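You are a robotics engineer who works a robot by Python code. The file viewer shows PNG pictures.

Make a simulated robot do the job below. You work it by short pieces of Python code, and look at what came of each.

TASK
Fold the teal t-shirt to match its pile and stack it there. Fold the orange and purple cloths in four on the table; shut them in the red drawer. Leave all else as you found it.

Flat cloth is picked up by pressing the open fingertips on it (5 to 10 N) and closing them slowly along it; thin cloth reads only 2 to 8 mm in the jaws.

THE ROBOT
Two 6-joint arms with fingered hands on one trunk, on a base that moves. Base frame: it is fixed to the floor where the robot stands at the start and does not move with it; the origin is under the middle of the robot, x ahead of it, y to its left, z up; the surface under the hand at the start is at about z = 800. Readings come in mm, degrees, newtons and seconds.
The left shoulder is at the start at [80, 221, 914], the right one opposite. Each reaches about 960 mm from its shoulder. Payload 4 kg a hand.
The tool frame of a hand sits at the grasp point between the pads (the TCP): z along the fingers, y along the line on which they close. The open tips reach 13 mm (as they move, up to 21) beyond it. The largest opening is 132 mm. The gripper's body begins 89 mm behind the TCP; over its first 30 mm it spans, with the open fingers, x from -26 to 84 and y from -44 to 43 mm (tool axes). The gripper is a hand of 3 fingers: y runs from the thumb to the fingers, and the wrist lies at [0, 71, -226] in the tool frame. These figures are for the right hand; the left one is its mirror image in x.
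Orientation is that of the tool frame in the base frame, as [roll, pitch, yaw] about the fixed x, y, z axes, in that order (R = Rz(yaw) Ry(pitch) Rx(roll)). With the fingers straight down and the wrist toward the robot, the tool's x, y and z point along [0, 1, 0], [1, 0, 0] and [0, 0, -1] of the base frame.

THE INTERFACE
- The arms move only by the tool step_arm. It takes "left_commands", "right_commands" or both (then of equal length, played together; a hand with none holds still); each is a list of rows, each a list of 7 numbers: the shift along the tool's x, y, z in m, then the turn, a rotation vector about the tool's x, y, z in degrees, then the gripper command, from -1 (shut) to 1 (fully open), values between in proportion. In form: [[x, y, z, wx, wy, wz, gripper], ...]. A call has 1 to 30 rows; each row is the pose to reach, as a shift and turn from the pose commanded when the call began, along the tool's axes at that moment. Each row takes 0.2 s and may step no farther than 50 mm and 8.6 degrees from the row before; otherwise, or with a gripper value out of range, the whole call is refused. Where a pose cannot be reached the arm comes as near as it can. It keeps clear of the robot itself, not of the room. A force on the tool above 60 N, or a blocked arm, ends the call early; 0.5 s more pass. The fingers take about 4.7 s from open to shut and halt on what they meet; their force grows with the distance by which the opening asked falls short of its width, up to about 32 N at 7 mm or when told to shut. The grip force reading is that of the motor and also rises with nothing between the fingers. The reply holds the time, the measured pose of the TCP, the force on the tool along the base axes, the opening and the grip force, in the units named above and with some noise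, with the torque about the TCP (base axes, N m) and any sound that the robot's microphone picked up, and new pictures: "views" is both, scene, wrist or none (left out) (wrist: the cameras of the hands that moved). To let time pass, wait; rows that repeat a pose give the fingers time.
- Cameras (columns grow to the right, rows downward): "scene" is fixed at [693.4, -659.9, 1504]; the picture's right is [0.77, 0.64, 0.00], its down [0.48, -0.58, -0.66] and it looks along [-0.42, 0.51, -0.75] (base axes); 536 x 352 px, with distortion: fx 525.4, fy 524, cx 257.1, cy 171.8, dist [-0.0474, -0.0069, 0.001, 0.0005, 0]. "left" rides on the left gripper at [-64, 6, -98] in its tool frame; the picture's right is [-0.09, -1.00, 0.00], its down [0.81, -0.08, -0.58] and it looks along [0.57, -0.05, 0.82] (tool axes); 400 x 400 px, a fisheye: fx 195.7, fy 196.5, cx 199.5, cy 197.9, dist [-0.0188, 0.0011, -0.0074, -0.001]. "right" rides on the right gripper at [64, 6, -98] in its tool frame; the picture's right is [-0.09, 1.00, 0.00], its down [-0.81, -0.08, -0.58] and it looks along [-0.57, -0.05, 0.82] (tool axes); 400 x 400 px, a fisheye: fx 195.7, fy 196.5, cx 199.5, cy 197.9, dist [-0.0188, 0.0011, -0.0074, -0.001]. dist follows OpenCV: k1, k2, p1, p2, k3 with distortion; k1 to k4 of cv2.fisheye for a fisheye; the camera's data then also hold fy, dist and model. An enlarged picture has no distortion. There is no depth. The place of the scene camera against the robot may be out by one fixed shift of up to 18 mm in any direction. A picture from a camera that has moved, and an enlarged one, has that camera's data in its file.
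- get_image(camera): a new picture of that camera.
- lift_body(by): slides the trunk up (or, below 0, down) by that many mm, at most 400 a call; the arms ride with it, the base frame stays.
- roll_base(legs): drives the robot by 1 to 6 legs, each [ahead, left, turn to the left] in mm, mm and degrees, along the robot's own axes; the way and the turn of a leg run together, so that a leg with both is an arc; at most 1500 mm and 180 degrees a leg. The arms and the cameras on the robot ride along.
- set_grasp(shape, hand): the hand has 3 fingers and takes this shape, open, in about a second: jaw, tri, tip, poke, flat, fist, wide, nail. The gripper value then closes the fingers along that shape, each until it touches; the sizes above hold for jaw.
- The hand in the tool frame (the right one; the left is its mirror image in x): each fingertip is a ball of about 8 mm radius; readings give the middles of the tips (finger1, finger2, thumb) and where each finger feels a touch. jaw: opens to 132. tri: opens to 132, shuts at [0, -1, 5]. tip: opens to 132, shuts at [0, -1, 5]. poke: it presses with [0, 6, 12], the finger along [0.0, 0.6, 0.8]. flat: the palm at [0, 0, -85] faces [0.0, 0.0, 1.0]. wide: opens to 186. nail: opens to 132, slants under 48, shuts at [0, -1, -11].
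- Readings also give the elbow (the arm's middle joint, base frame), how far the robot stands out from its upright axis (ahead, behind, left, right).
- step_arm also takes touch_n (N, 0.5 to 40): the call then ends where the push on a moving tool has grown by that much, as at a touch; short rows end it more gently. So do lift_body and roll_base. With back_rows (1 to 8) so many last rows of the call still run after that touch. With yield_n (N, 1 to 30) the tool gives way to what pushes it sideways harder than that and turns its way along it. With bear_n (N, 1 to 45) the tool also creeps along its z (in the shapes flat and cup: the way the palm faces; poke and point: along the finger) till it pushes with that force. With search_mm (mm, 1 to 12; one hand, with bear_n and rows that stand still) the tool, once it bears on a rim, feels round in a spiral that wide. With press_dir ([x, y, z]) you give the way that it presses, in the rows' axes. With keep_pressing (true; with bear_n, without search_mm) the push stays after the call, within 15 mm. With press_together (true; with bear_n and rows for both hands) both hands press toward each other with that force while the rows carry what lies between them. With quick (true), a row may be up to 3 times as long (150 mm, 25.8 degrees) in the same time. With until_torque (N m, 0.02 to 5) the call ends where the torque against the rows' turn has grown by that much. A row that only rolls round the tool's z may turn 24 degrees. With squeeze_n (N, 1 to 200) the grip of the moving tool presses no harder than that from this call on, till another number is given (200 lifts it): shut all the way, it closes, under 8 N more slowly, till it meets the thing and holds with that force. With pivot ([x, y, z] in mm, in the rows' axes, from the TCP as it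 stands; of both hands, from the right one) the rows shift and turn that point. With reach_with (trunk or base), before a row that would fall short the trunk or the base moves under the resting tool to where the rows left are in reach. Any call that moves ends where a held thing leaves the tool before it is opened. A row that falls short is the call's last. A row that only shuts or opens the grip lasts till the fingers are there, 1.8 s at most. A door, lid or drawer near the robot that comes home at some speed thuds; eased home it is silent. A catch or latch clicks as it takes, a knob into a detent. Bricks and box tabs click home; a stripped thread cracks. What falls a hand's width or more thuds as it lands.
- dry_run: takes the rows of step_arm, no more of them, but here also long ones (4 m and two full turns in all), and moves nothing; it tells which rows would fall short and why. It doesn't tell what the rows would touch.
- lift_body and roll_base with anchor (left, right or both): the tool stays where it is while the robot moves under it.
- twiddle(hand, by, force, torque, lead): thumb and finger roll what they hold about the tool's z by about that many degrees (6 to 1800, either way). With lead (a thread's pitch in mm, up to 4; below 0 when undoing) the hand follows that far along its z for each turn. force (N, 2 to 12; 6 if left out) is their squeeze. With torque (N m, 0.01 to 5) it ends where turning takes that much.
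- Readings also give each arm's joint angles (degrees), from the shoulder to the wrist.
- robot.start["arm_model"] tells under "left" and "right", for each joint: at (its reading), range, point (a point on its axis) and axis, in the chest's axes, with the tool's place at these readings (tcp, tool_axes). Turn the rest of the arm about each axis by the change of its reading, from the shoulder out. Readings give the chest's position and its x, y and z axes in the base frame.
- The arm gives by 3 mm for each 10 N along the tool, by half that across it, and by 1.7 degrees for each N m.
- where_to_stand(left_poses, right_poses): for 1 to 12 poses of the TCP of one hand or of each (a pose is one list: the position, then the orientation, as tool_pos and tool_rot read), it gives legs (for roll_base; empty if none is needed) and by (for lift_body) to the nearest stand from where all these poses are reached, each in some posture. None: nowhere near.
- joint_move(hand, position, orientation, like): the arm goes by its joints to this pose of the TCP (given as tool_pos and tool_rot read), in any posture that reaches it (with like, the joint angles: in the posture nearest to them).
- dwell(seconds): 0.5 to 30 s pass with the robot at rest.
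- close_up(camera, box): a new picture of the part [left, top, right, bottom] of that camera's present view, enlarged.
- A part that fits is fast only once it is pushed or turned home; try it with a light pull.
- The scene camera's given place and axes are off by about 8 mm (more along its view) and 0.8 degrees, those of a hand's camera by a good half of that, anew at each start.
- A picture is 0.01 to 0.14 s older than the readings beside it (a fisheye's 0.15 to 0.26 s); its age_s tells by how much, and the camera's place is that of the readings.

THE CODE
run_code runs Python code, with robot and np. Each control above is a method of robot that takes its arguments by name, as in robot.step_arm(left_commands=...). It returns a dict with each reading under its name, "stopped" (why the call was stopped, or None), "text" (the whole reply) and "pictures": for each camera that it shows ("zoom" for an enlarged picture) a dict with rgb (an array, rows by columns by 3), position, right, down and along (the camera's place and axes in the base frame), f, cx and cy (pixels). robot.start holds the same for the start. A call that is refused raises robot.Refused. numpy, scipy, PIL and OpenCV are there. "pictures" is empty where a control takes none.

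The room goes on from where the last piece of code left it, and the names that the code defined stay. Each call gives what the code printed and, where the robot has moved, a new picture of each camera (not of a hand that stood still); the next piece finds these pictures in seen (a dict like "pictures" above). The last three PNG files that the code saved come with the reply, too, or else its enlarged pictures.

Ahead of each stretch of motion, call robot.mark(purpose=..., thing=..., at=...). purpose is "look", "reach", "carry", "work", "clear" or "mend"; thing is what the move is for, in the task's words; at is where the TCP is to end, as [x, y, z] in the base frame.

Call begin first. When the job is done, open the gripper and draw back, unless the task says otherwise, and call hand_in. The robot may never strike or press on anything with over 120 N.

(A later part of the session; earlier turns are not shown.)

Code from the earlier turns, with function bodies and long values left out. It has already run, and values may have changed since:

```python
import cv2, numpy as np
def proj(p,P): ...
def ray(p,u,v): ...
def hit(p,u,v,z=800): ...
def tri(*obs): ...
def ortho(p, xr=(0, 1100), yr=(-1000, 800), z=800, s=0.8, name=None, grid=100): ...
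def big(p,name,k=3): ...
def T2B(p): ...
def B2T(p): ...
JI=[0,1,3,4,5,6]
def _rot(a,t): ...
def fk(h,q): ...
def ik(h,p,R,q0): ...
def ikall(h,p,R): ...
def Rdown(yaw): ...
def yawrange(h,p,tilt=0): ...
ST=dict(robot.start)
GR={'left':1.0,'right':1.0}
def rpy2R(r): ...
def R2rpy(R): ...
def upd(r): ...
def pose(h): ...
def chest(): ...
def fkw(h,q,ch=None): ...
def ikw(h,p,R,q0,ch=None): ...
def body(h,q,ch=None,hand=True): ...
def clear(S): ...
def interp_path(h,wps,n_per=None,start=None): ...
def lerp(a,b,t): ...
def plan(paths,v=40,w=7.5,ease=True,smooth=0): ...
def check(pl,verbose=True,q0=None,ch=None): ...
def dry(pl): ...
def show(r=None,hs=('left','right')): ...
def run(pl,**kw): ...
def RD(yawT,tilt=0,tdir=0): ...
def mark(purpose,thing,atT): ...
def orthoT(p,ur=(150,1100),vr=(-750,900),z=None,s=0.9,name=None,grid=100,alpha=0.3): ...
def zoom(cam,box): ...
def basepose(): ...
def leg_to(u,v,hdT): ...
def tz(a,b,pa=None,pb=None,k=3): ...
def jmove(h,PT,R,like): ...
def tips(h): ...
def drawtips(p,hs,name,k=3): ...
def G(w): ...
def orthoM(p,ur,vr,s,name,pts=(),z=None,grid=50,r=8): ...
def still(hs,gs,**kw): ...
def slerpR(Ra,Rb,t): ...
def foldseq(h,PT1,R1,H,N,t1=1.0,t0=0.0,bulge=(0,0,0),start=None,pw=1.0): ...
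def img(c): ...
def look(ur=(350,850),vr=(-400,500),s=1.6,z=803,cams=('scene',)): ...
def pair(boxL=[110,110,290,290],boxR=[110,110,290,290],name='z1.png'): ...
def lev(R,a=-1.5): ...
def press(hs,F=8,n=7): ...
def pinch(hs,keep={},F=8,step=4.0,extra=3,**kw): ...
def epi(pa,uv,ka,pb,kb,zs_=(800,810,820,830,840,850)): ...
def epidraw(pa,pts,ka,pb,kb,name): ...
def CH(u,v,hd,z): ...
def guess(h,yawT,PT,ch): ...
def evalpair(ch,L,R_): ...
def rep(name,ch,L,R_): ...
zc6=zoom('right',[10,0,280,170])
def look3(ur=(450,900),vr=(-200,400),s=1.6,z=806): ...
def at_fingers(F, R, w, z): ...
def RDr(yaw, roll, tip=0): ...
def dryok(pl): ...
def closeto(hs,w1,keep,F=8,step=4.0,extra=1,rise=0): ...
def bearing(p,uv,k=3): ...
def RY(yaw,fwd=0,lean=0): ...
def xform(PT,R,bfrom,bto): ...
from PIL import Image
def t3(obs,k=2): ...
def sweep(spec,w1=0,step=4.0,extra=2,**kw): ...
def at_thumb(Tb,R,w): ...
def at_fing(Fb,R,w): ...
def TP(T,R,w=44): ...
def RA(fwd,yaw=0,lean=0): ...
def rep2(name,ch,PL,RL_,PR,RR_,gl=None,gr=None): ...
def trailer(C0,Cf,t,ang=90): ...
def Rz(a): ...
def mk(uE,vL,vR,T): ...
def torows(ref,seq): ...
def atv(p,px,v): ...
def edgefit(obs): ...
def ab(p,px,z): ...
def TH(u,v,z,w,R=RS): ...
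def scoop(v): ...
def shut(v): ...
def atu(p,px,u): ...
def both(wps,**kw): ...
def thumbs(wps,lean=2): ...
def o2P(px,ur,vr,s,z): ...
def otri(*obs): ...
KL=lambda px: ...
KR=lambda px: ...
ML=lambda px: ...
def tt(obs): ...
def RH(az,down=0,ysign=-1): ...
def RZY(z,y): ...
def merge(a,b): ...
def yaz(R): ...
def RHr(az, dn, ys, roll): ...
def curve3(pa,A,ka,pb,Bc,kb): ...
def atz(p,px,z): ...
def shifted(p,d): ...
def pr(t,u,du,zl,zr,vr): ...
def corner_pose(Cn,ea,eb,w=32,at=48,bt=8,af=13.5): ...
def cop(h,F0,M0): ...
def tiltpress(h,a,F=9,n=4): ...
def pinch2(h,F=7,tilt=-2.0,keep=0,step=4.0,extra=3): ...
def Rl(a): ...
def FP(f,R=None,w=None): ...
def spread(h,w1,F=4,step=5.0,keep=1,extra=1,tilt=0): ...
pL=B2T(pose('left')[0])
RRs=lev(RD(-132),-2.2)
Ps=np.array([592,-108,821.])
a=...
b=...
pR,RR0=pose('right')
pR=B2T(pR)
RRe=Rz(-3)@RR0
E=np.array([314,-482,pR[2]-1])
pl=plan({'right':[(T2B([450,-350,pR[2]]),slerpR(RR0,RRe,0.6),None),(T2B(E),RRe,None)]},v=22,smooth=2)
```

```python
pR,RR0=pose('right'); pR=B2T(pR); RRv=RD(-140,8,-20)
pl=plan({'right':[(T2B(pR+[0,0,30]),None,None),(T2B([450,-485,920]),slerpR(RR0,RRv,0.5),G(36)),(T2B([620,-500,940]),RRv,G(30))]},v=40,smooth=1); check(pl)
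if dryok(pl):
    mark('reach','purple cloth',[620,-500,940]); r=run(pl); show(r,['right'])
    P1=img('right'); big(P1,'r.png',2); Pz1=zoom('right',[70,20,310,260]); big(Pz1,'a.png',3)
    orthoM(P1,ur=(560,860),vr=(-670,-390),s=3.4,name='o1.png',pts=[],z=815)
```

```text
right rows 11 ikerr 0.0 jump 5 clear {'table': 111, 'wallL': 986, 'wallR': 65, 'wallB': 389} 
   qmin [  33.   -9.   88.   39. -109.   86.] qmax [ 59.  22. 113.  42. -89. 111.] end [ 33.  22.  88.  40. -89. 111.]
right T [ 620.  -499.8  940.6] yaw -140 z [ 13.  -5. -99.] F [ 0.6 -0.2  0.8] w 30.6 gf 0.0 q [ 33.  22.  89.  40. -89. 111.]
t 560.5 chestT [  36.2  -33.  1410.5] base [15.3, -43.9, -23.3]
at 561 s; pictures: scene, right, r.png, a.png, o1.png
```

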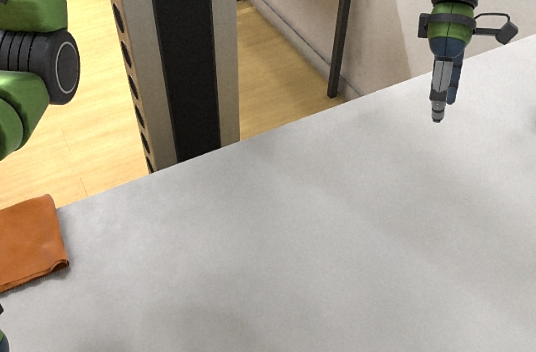

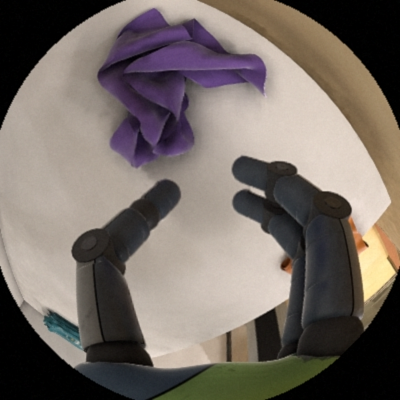

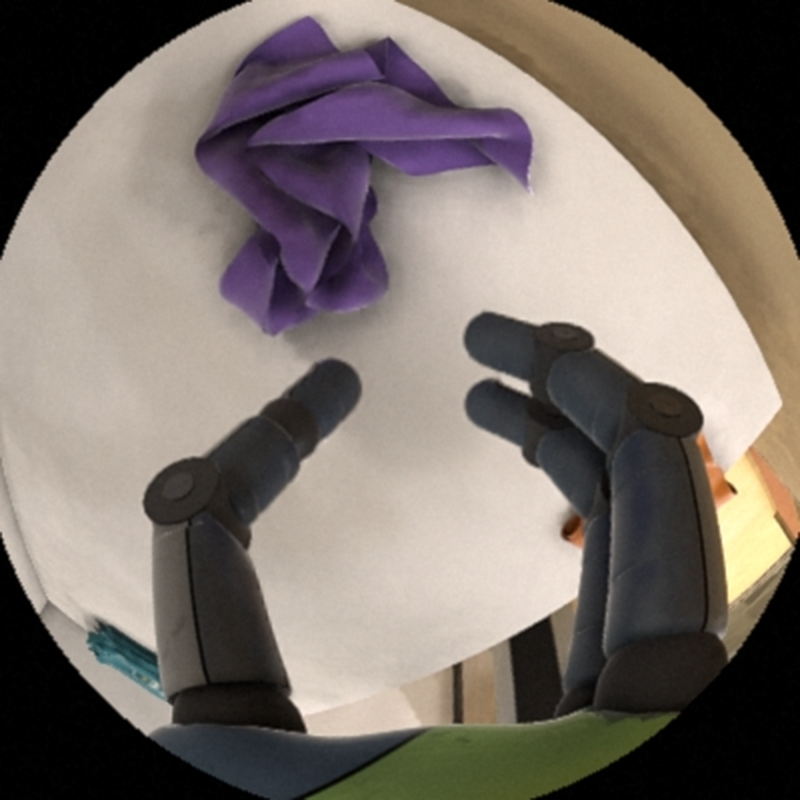

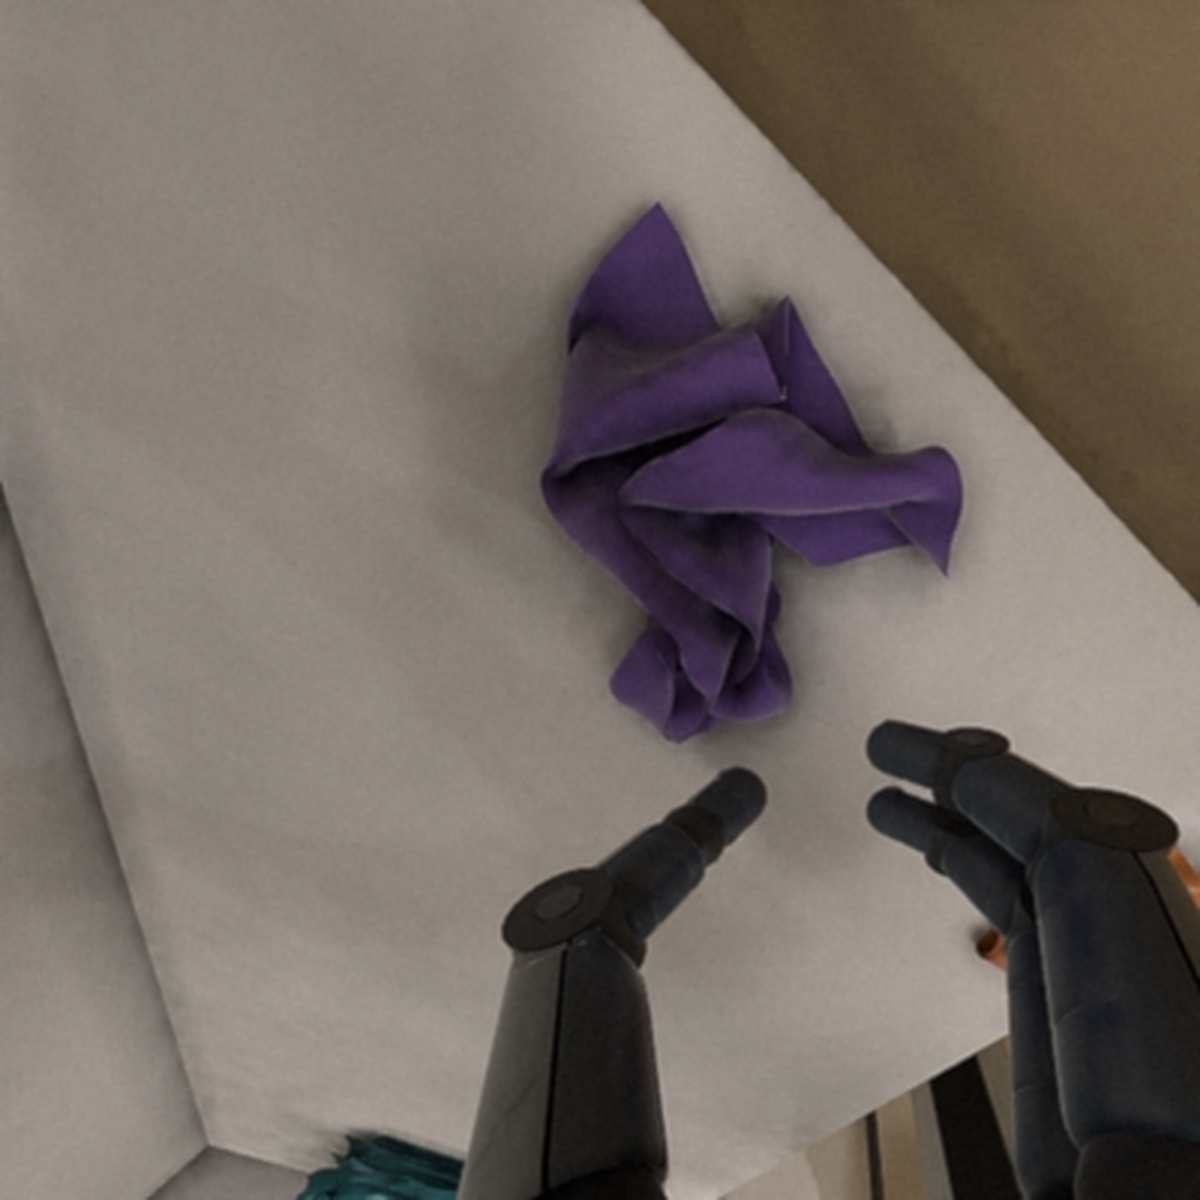

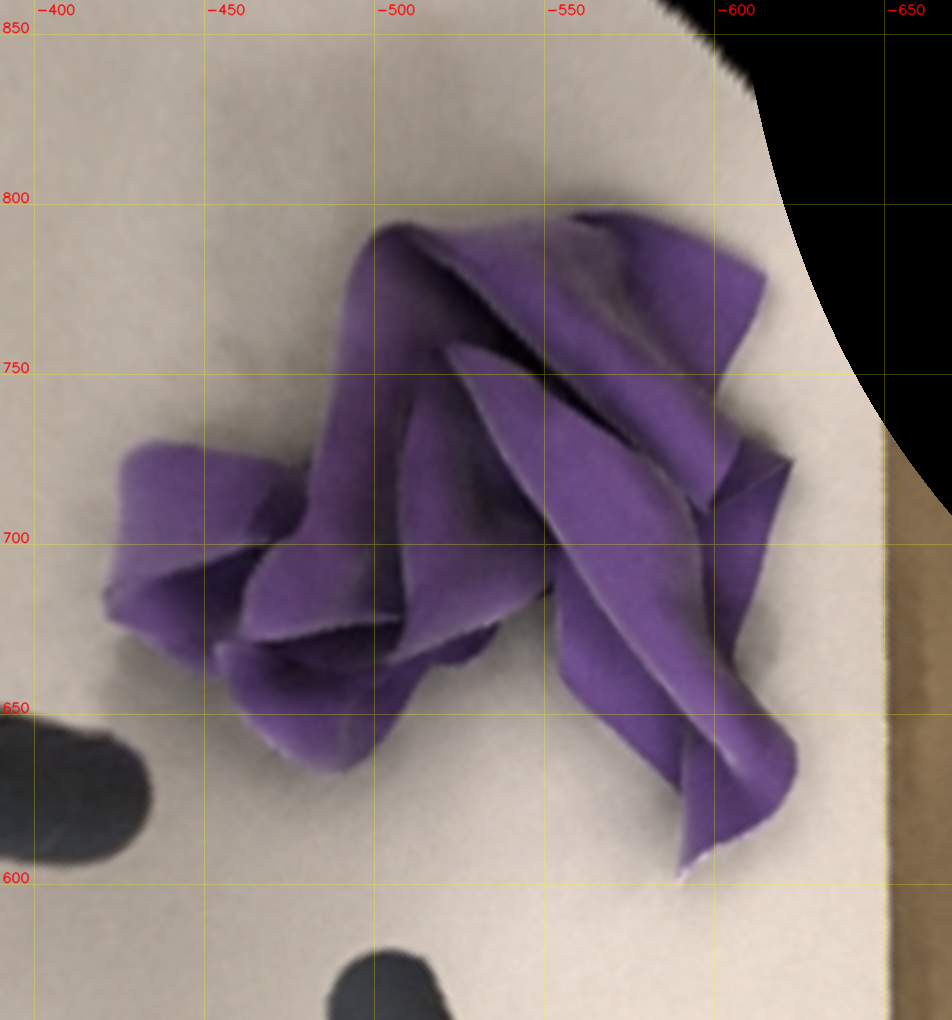

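```python
Pa=zoom('right',[190,25,290,125]); Pb=zoom('right',[100,85,210,195]); Pc=zoom('right',[95,0,215,120])
def bright(p,name,k=3,g=0.7):
    im=np.clip((p['rgb']/255.)**g*270,0,255).astype(np.uint8); im=Image.fromarray(im); im.resize((im.width*k,im.height*k),Image.LANCZOS).save(name)
bright(Pa,'a.png'); bright(Pb,'b.png'); bright(zc6,'c.png',2)
```

```text
at 561 s; pictures: a.png, b.png, c.png
```

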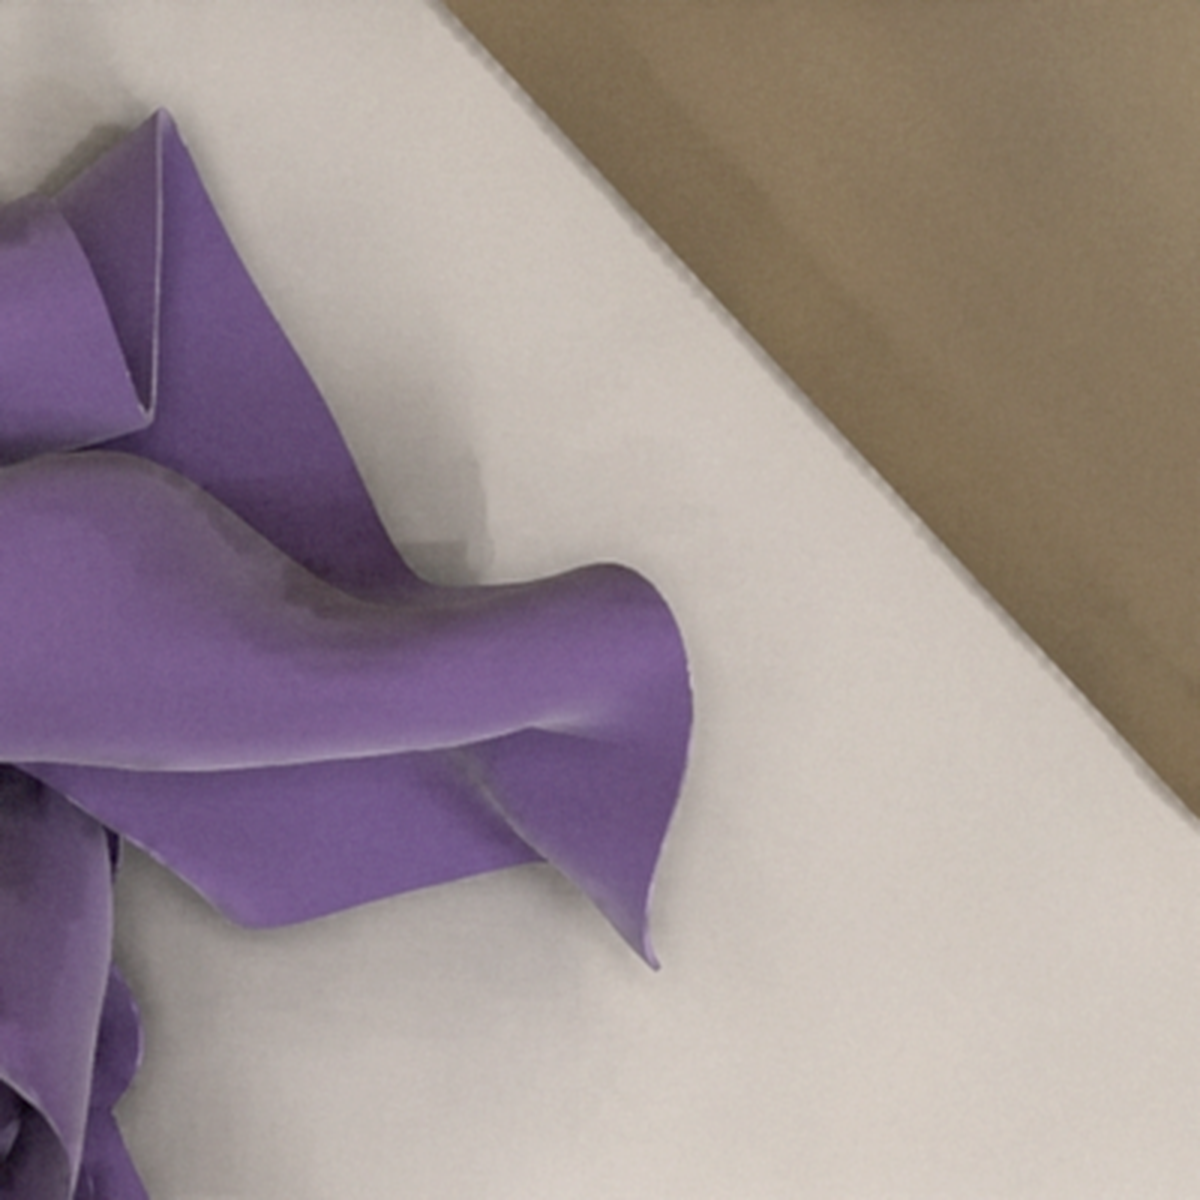

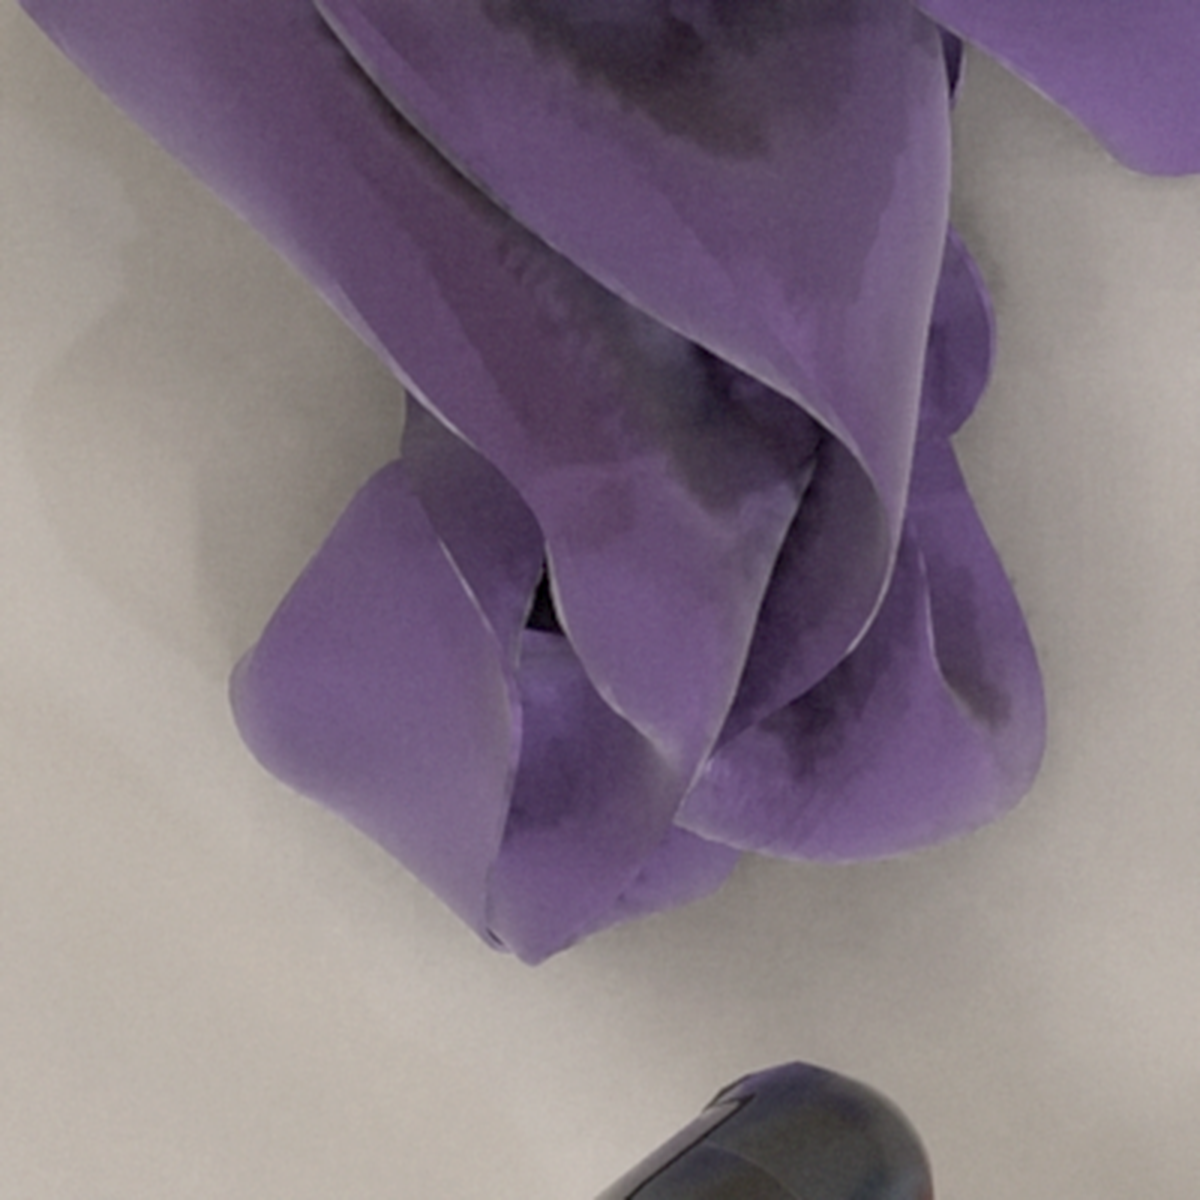

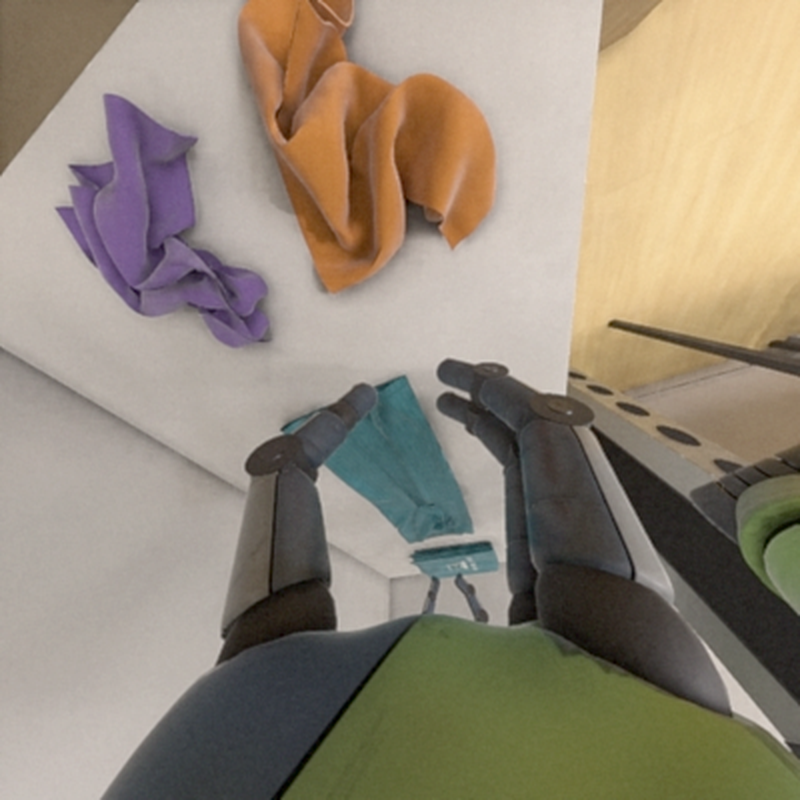

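```python
Pc=zoom('right',[110,0,200,70]); bright(Pc,'a.png'); bright(Pz1,'b.png',3,0.6)
print(t3([(Pz1,(658*2/3,205*2/3)),(zc6,(56,208))]), t3([(Pz1,(789*2/3,298*2/3)),(zc6,(68,165))]), t3([(Pz1,(782*2/3,400*2/3)),(zc6,(69,186))]), t3([(Pz1,(820*2/3,566*2/3)),(zc6,(193,226))]))
```

```text
(array([ 780., -615.,  814.]), array([0.6, 0.6])) (array([ 721., -620.,  823.]), array([0.9, 0.9])) (array([ 696., -585.,  864.]), array([1.6, 1.6])) (array([ 660., -553.,  815.]), array([3.2, 3.2]))
at 561 s; pictures: a.png, b.png
```

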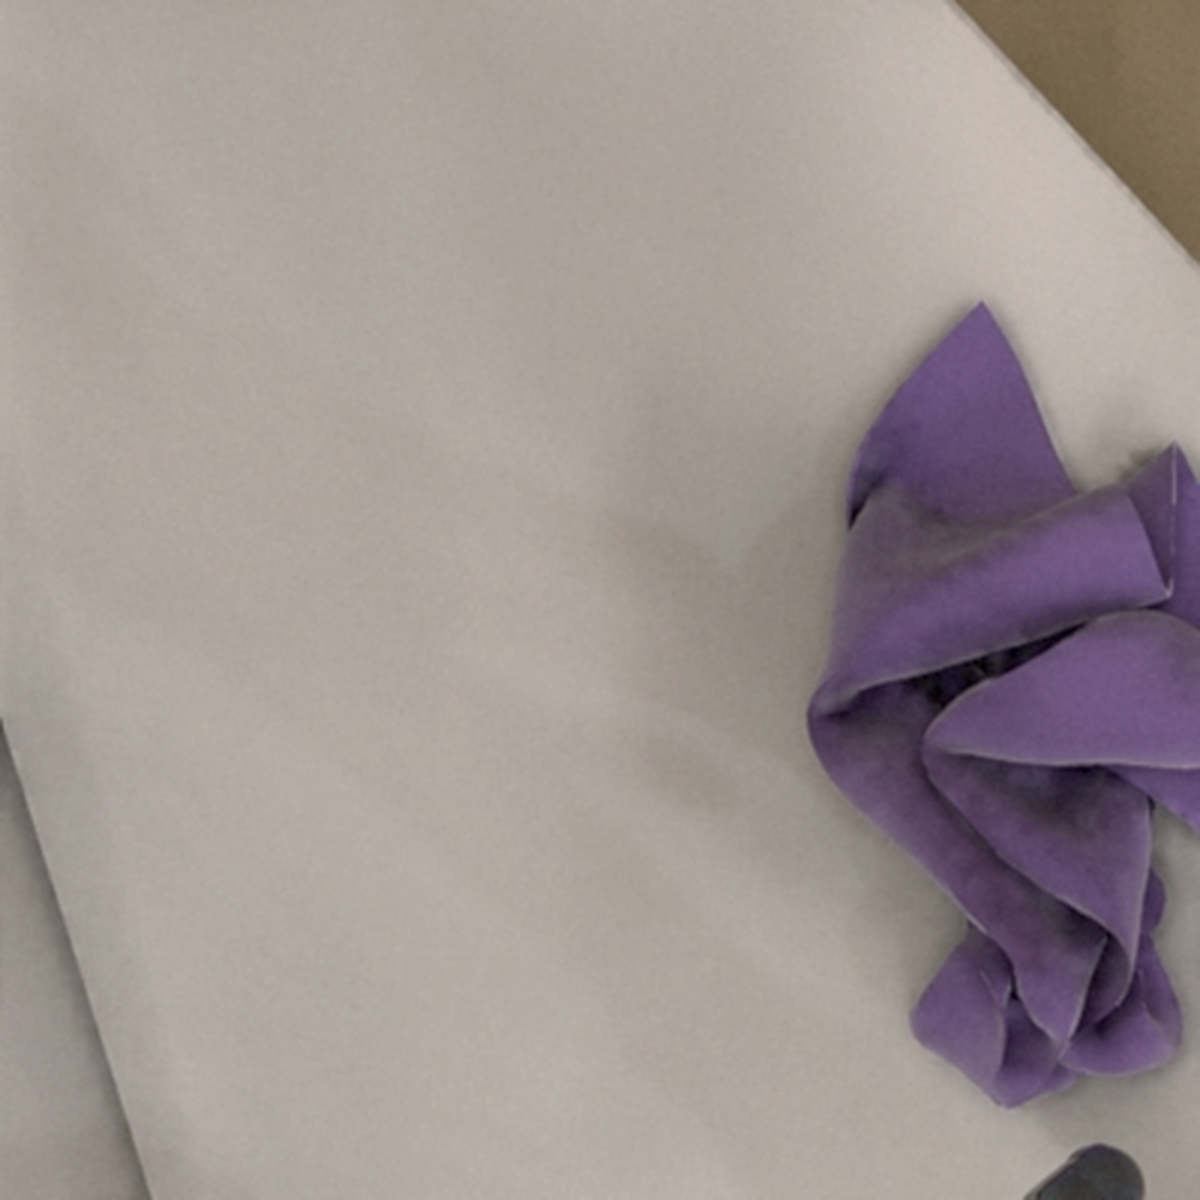

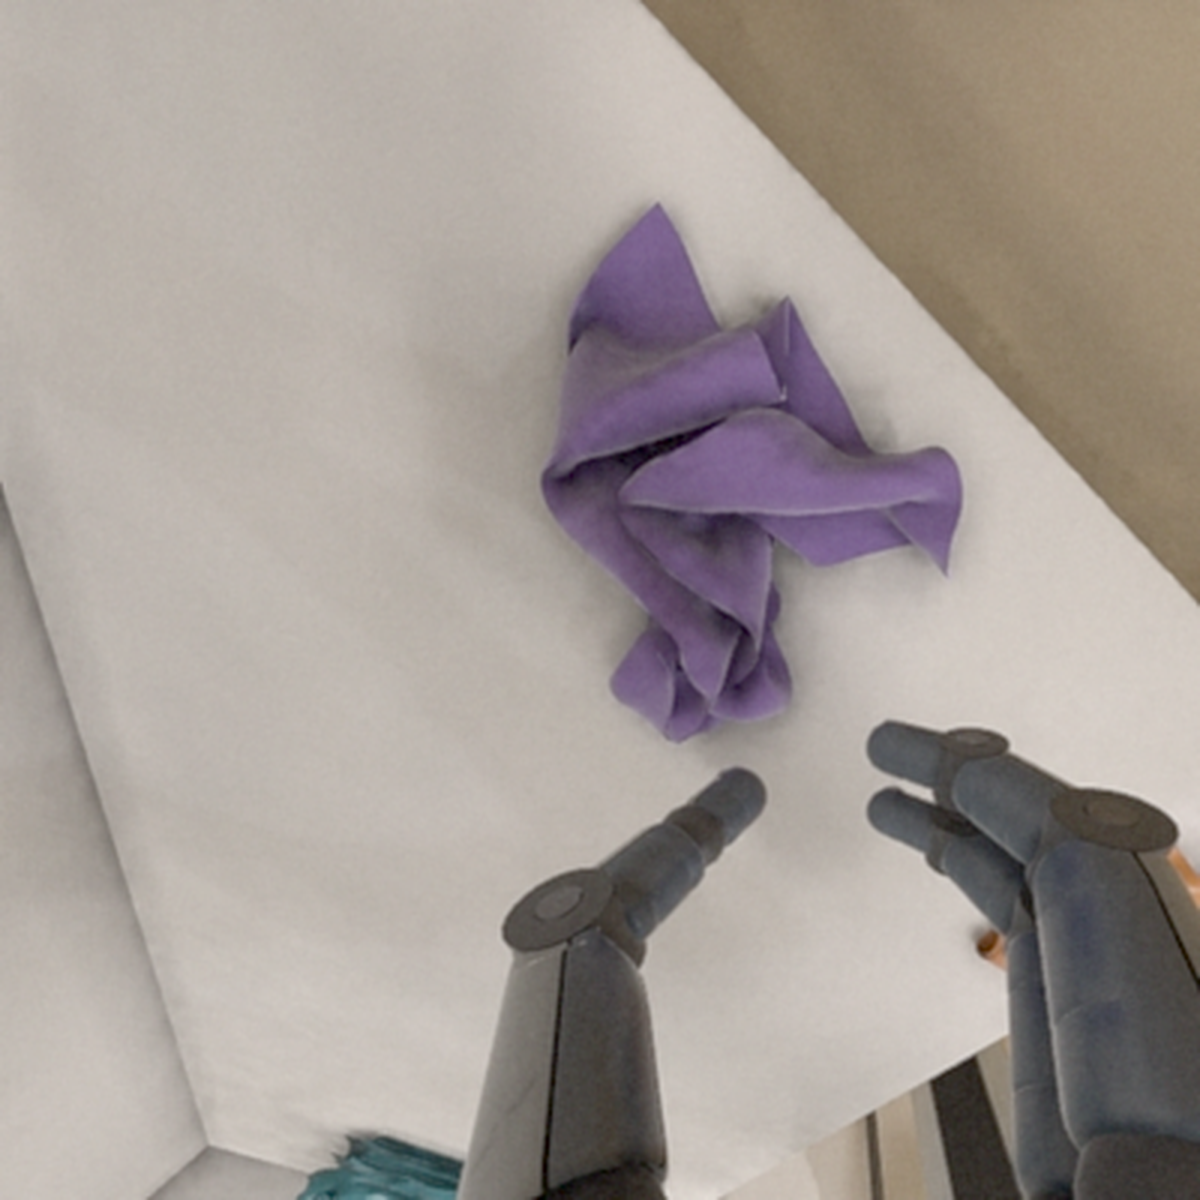

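```python
k=2/3
print('end',t3([(Pz1,(940*k,448*k)),(zc6,(107,95))]),'tip',t3([(Pz1,(947*k,575*k)),(zc6,(196,138))]))
curve3(Pz1,[(900,505),(850,511),(780,513),(700,508)],3,zc6,[(128,105),(136,130),(142,160),(147,190),(149,230),(143,270),(138,290)],2)
ch=chest(); qR=np.array(ST['right_joint angles'])
for lean in (10,18,25):
    R=RD(-135,lean,-70); P=np.array([648,-590,826.]); q,e=ikw('right',T2B(P),R,qR,ch)
    print(lean,round(e),q[JI].round(),clear(body('right',q,hand=False)),'cam',B2T(T2B(P)+R@np.array([84,6,-98])).round(),'knuckle',B2T(T2B(P)+R@np.array([12,72,-50])).round())
```

```text
end (array([ 640., -620.,  830.]), array([1.5, 1.5])) tip (array([ 603., -590.,  814.]), array([0.3, 0.2]))
(900, 505) [ 642. -594.  834.] [0.1 0.1] [139. 146.]
(850, 511) [ 659. -580.  833.] [0.2 0.2] [145. 180.]
(780, 513) [ 684. -562.  835.] [0.3 0.3] [148. 220.]
(700, 508) [ 714. -542.  841.] [0.3 0.3] [145. 257.]
10 0 [ 36.  36.  47.  36. -73.  87.] {'table': 99, 'wallL': 1055, 'wallR': -2, 'wallB': 349} cam [ 697. -637.  936.] knuckle [ 602. -641.  882.]
18 0 [ 35.  30.  57.  32. -69.  88.] {'table': 94, 'wallL': 1050, 'wallR': 26, 'wallB': 355} cam [ 691. -622.  944.] knuckle [ 600. -633.  886.]
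25 0 [ 33.  26.  63.  28. -64.  87.] {'table': 89, 'wallL': 1046, 'wallR': 44, 'wallB': 360} cam [ 686. -608.  948.] knuckle [ 597. -626.  889.]
at 561 s; pictures: none, as the robot has not moved
```

```python
RRp=lev(RD(-128,20,-50),0); Pp=np.array([646,-590,821.]); z=B2T(RRp[:,2]); print(np.round(B2T(RRp.T*100)))
pl=plan({'right':[(T2B(Pp-70*z+[0,8,0]),RRp,G(34)),(T2B(Pp-20*z),RRp,None),(T2B(Pp),RRp,None)]},v=24,smooth=1); check(pl)
if dryok(pl):
    mark('reach','purple cloth',Pp); r=run(pl); show(r,['right']); print(np.round([B2T(t) for t in tips('right')]))
    bright(zoom('right',[90,80,310,300]),'a.png',2)
```

```text
[[ 75. -57.  33.]
 [-62. -78.   7.]
 [ 22. -26. -94.]]
right rows 8 ikerr 0.0 jump 7 clear {'table': 88, 'wallL': 1044, 'wallR': 14, 'wallB': 364} 
   qmin [ 34.  22.  58.  36. -88.  76.] qmax [ 37.  28.  87.  39. -71. 107.] end [ 37.  28.  58.  38. -71.  76.]
right T [ 646.4 -590.4  820.6] yaw -129 z [ 23. -26. -94.] F [ 0.1 -0.6  1.3] w 33.4 gf 0.0 q [ 37.  28.  59.  38. -71.  76.]
t 562.6 chestT [  36.4  -33.3 1410.5] base [15.3, -43.9, -23.3]
[[ 641. -619.  822.]
 [ 623. -604.  814.]
 [ 663. -572.  815.]]
at 563 s; pictures: scene, right, a.png
```

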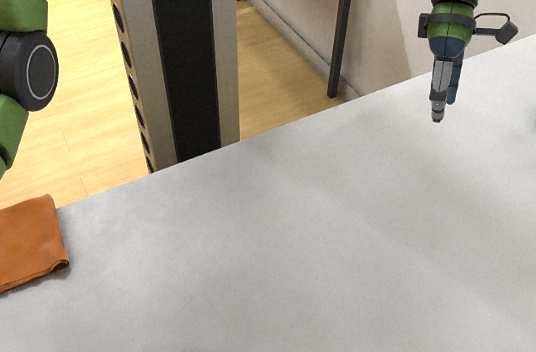

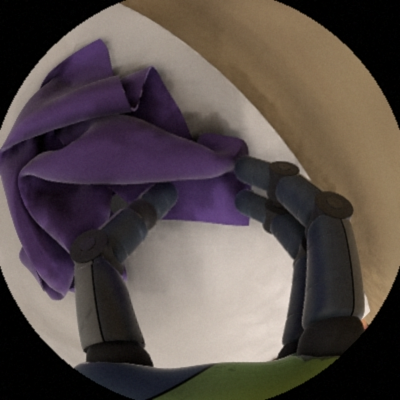

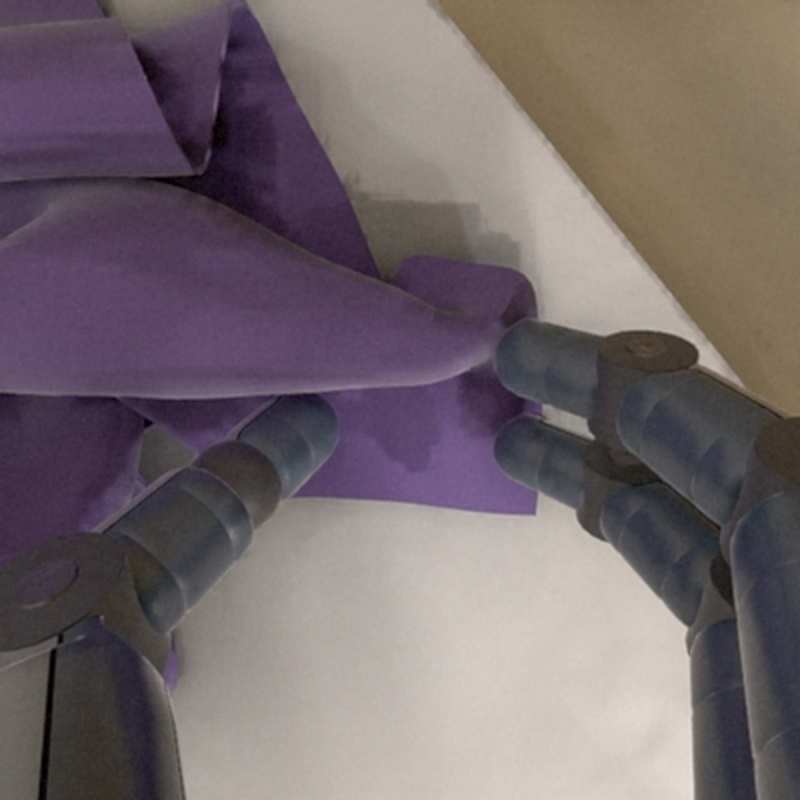

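```python
p=img('right'); big(p,'r.png',2)
s=img('scene'); big(s,'s.png',2)
print(pose('right')); print(tips('right'))
```

```text
(array([ 364.3, -796. ,  820.6]), array([[ 0.5, -0.9,  0.1],
       [-0.8, -0.5, -0.3],
       [ 0.3,  0.1, -0.9]]))
[[ 348.4 -820.   822.2]
 [ 337.3 -799.3  813.9]
 [ 387.4 -785.4  815.4]]
at 563 s; pictures: r.png, s.png
```

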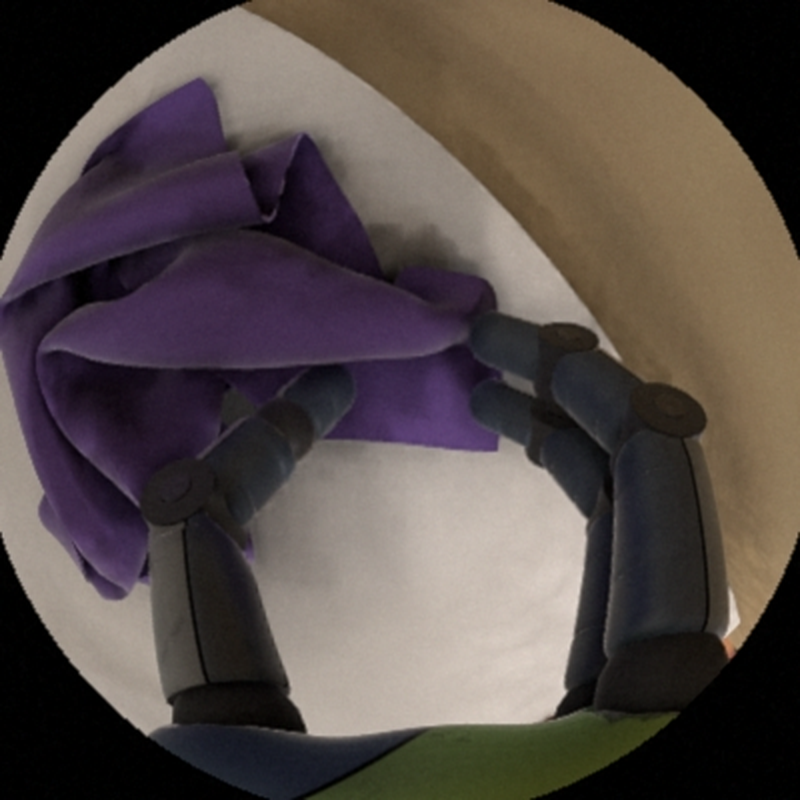

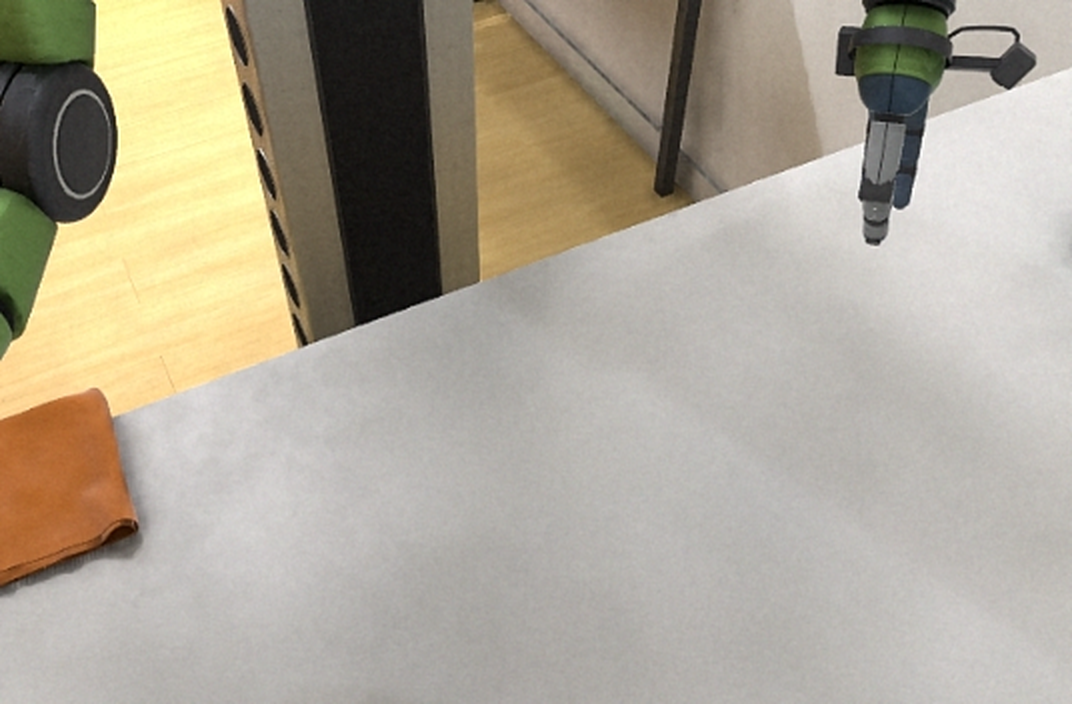

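```python
p=img('right')
for px in [(497,450),(328,438),(497,410),(497,290),(485,277),(400,270),(470,322),(430,355),(250,368)]:
    print(px, atz(p,(px[0]/2,px[1]/2),802).round())
print(B2T(tips('right')).round())
z=zoom('right',[130,110,290,250])
bright(z,'z.png',1,1.6)
orthoT(p,ur=(570,800),vr=(-660,-400),z=803,s=3.2,name='o1.png',grid=20,alpha=0.15)
```

```text
(497, 450) [ 597. -597.  802.]
(328, 438) [ 645. -556.  802.]
(497, 410) [ 610. -608.  802.]
(497, 290) [ 642. -636.  802.]
(485, 277) [ 649. -636.  802.]
(400, 270) [ 670. -616.  802.]
(470, 322) [ 641. -621.  802.]
(430, 355) [ 642. -603.  802.]
(250, 368) [ 684. -554.  802.]
[[ 641. -619.  822.]
 [ 623. -604.  814.]
 [ 663. -572.  815.]]
at 563 s; pictures: z.png, o1.png
```

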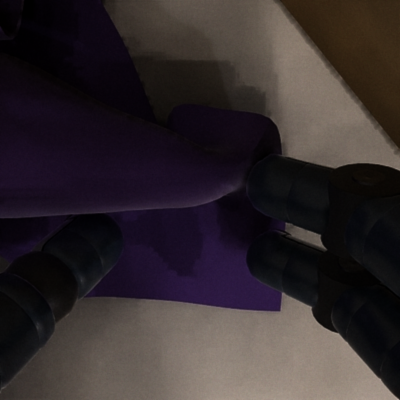

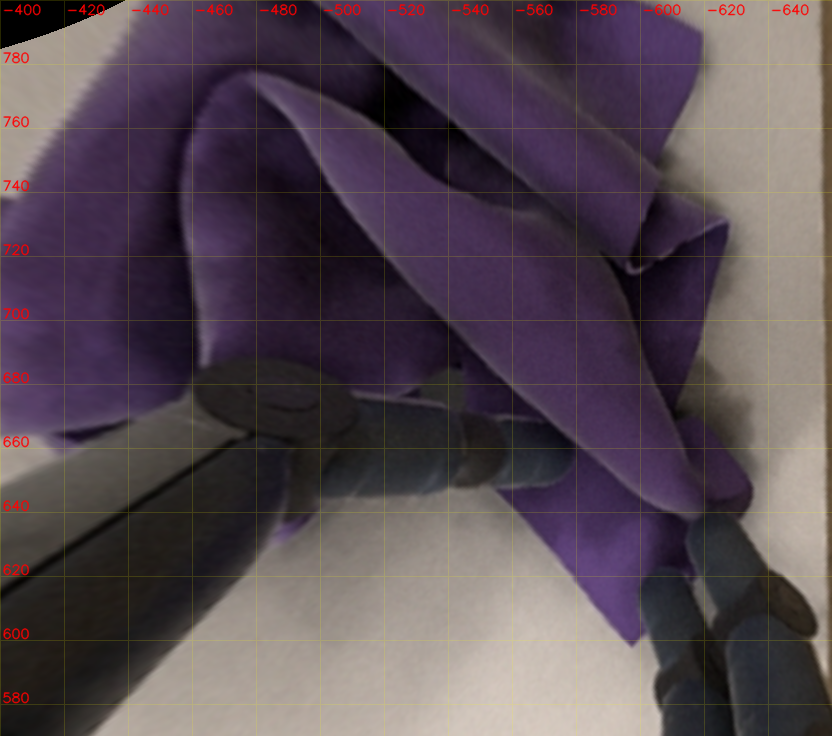

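```python
Cn=np.array([597,-597.]); tv=np.array([48,41.]); tv/=np.linalg.norm(tv); nv=np.array([tv[1],-tv[0]])
p0,R0=pose('right')
Rn=lev(RD(-137,17,-47),-2.0)
ft=np.array(ST['right_fingertips']); print(ft)
f2=np.r_[Cn+11*tv+11*nv,811.5]
Pn=T2B(f2)-Rn@ft[1]
T=B2T(ft@Rn.T+Pn); print(B2T(Pn),T)
print([((t[:2]-Cn)@tv).round() for t in T],[((t[:2]-Cn)@nv).round() for t in T])
print('wrist',B2T(Pn+Rn@np.array([0,71,-226])),B2T(p0+R0@np.array([0,71,-226])))
pl=plan({'right':[(Pn,Rn,None)]},v=8,w=4)
print(len(pl['right']),dryok(pl))
```

```text
[[ 12.8  25.4   4.7]
 [-12.1  24.9   4.5]
 [  0.3 -25.6   3.9]]
[ 638.  -588.8  818.5] [[ 628.4 -616.   818.6]
 [ 612.5 -598.2  811.5]
 [ 657.8 -572.7  814. ]]
[np.float64(12.0), np.float64(11.0), np.float64(62.0)] [np.float64(35.0), np.float64(11.0), np.float64(21.0)]
wrist [ 546.3 -583.  1036.9] [ 550.9 -586.7 1037.4]
3 True
at 563 s; pictures: scene
```

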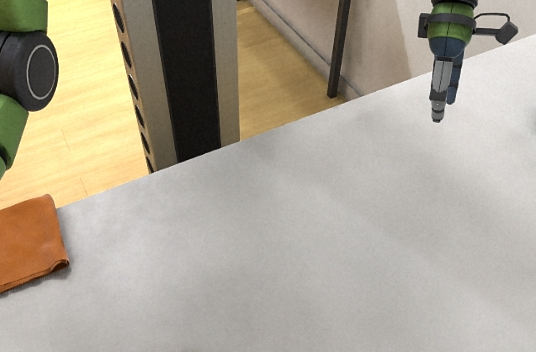

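```python
Rn=lev(RD(-137,17,-47),-6.0)
f2=np.r_[Cn+11*tv+11*nv,813.0]
Pn=T2B(f2)-Rn@ft[1]
T=B2T(ft@Rn.T+Pn); print(B2T(Pn),T)
pl=plan({'right':[(Pn,Rn,None)]},v=8,w=4)
mark('reach','purple cloth, corner',B2T(Pn))
r=run(pl); show(r,('right',))
F0=np.array(ST['right_ft_force']); M0=np.array(ST['right_moment'])
r=press(['right'],7,6); show(r,('right',)); print(cop('right',F0,M0), B2T(tips('right')))
big(img('right'),'r.png',2)
```

```text
[ 638.5 -589.1  818.3] [[ 628.4 -616.   820.1]
 [ 612.5 -598.2  813. ]
 [ 658.3 -573.6  812.1]]
right T [ 639.2 -588.9  818.9] yaw -139 z [ 12. -29. -95.] F [ 0.1 -0.9  1.1] w 33.4 gf 0.0 q [ 35.  27.  60.  33. -67.  89.]
t 564.0 chestT [  36.3  -33.1 1410.5] base [15.3, -43.9, -23.3]
right T [ 639.3 -589.3  817.3] yaw -139 z [ 13. -28. -95.] F [-0.7  0.7  6.9] w 34.8 gf 0.1 q [ 36.  28.  60.  33. -67.  88.]
t 565.5 chestT [  35.4  -32.2 1410.5] base [15.3, -43.9, -23.3]
[  6.1   0.7 -22.3] [[ 629.2 -616.2  819. ]
 [ 613.3 -598.4  811.9]
 [ 659.1 -573.8  811.2]]
at 566 s; pictures: scene, right, r.png
```

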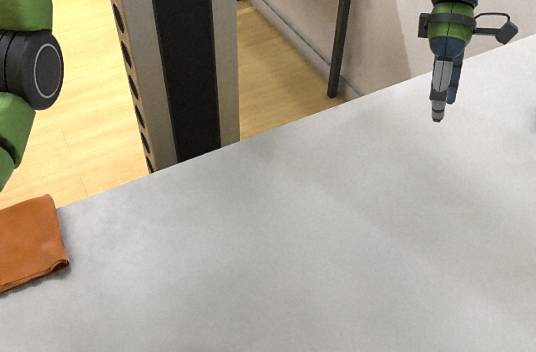

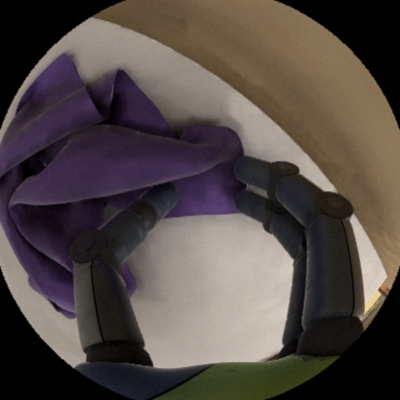

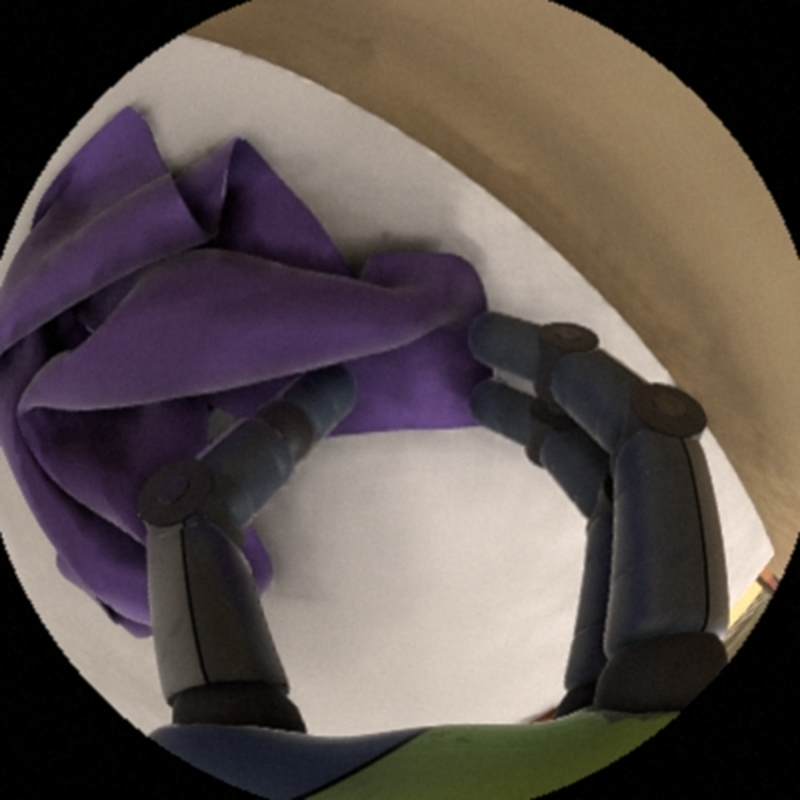

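```python
p=img('right'); T=B2T(tips('right'))
orthoM(p,(580,700),(-650,-530),6,'o1.png',pts=T,z=802,grid=20,r=1.5)
print(ST.get('right_touch'),[k for k in ST if 'right' in k])
```

```text
[None, None, [-4.7, -27.8, 13.3]] ['right_tool_pos', 'right_tool_rot', 'right_ft_force', 'right_moment', 'right_gripper_width', 'right_grasp_force', 'right_shape', 'right_fingertips', 'right_joint angles', 'right_elbow', "right joints allow a turn about the tool's z of", 'right_mean force', 'right_touch', 'stopped in row 4 (right hand)', 'stopped in row 3 (right hand)']
at 566 s; pictures: o1.png
```

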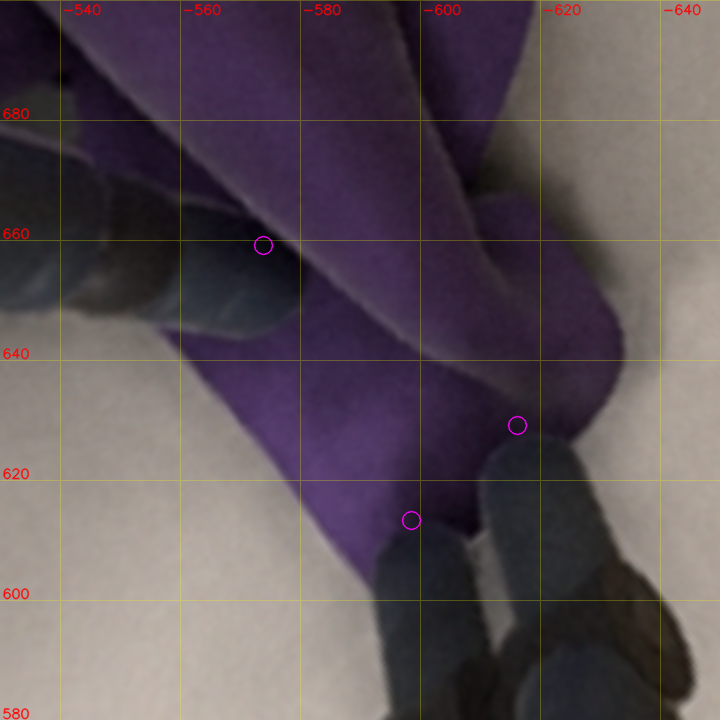

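```python
mark('work','purple cloth, pinch the corner',B2T(pose('right')[0]))
r=tiltpress('right',1.2,8)
print(cop('right',F0,M0), B2T(tips('right')), ST['right_touch'])
```

```text
[  6.7   2.3 -16. ] [[ 628.9 -616.7  818.5]
 [ 613.  -598.8  811.4]
 [ 658.7 -574.   811.7]] [None, None, [-5.2, -28.0, 13.9]]
at 567 s; pictures: scene
```

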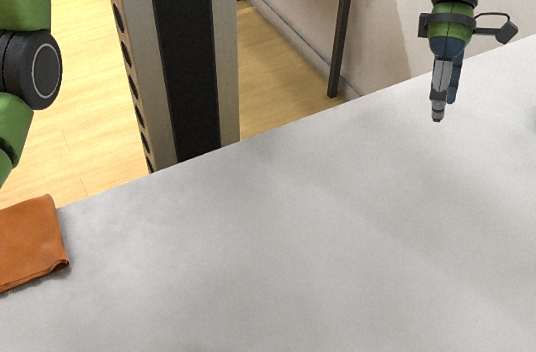

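```python
r=pinch2('right',F=8,tilt=-6.0); show(r,('right',)); print(cop('right',F0,M0),ST['right_touch'])
z=zoom('right',[130,110,290,270]); bright(z,'z.png',2,0.7)
```

```text
right T [ 640.1 -591.5  813.7] yaw -140 z [  6. -34. -94.] F [-1.9 -0.2  8.2] w 7.9 gf 32.0 q [ 34.  29.  57.  27. -65.  92.]
t 569.1 chestT [  35.   -32.1 1410.5] base [15.3, -43.9, -23.3]
[7.  8.  2.8] [None, [-16.2, 5.2, 10.1], None]
at 569 s; pictures: scene, right, z.png
```

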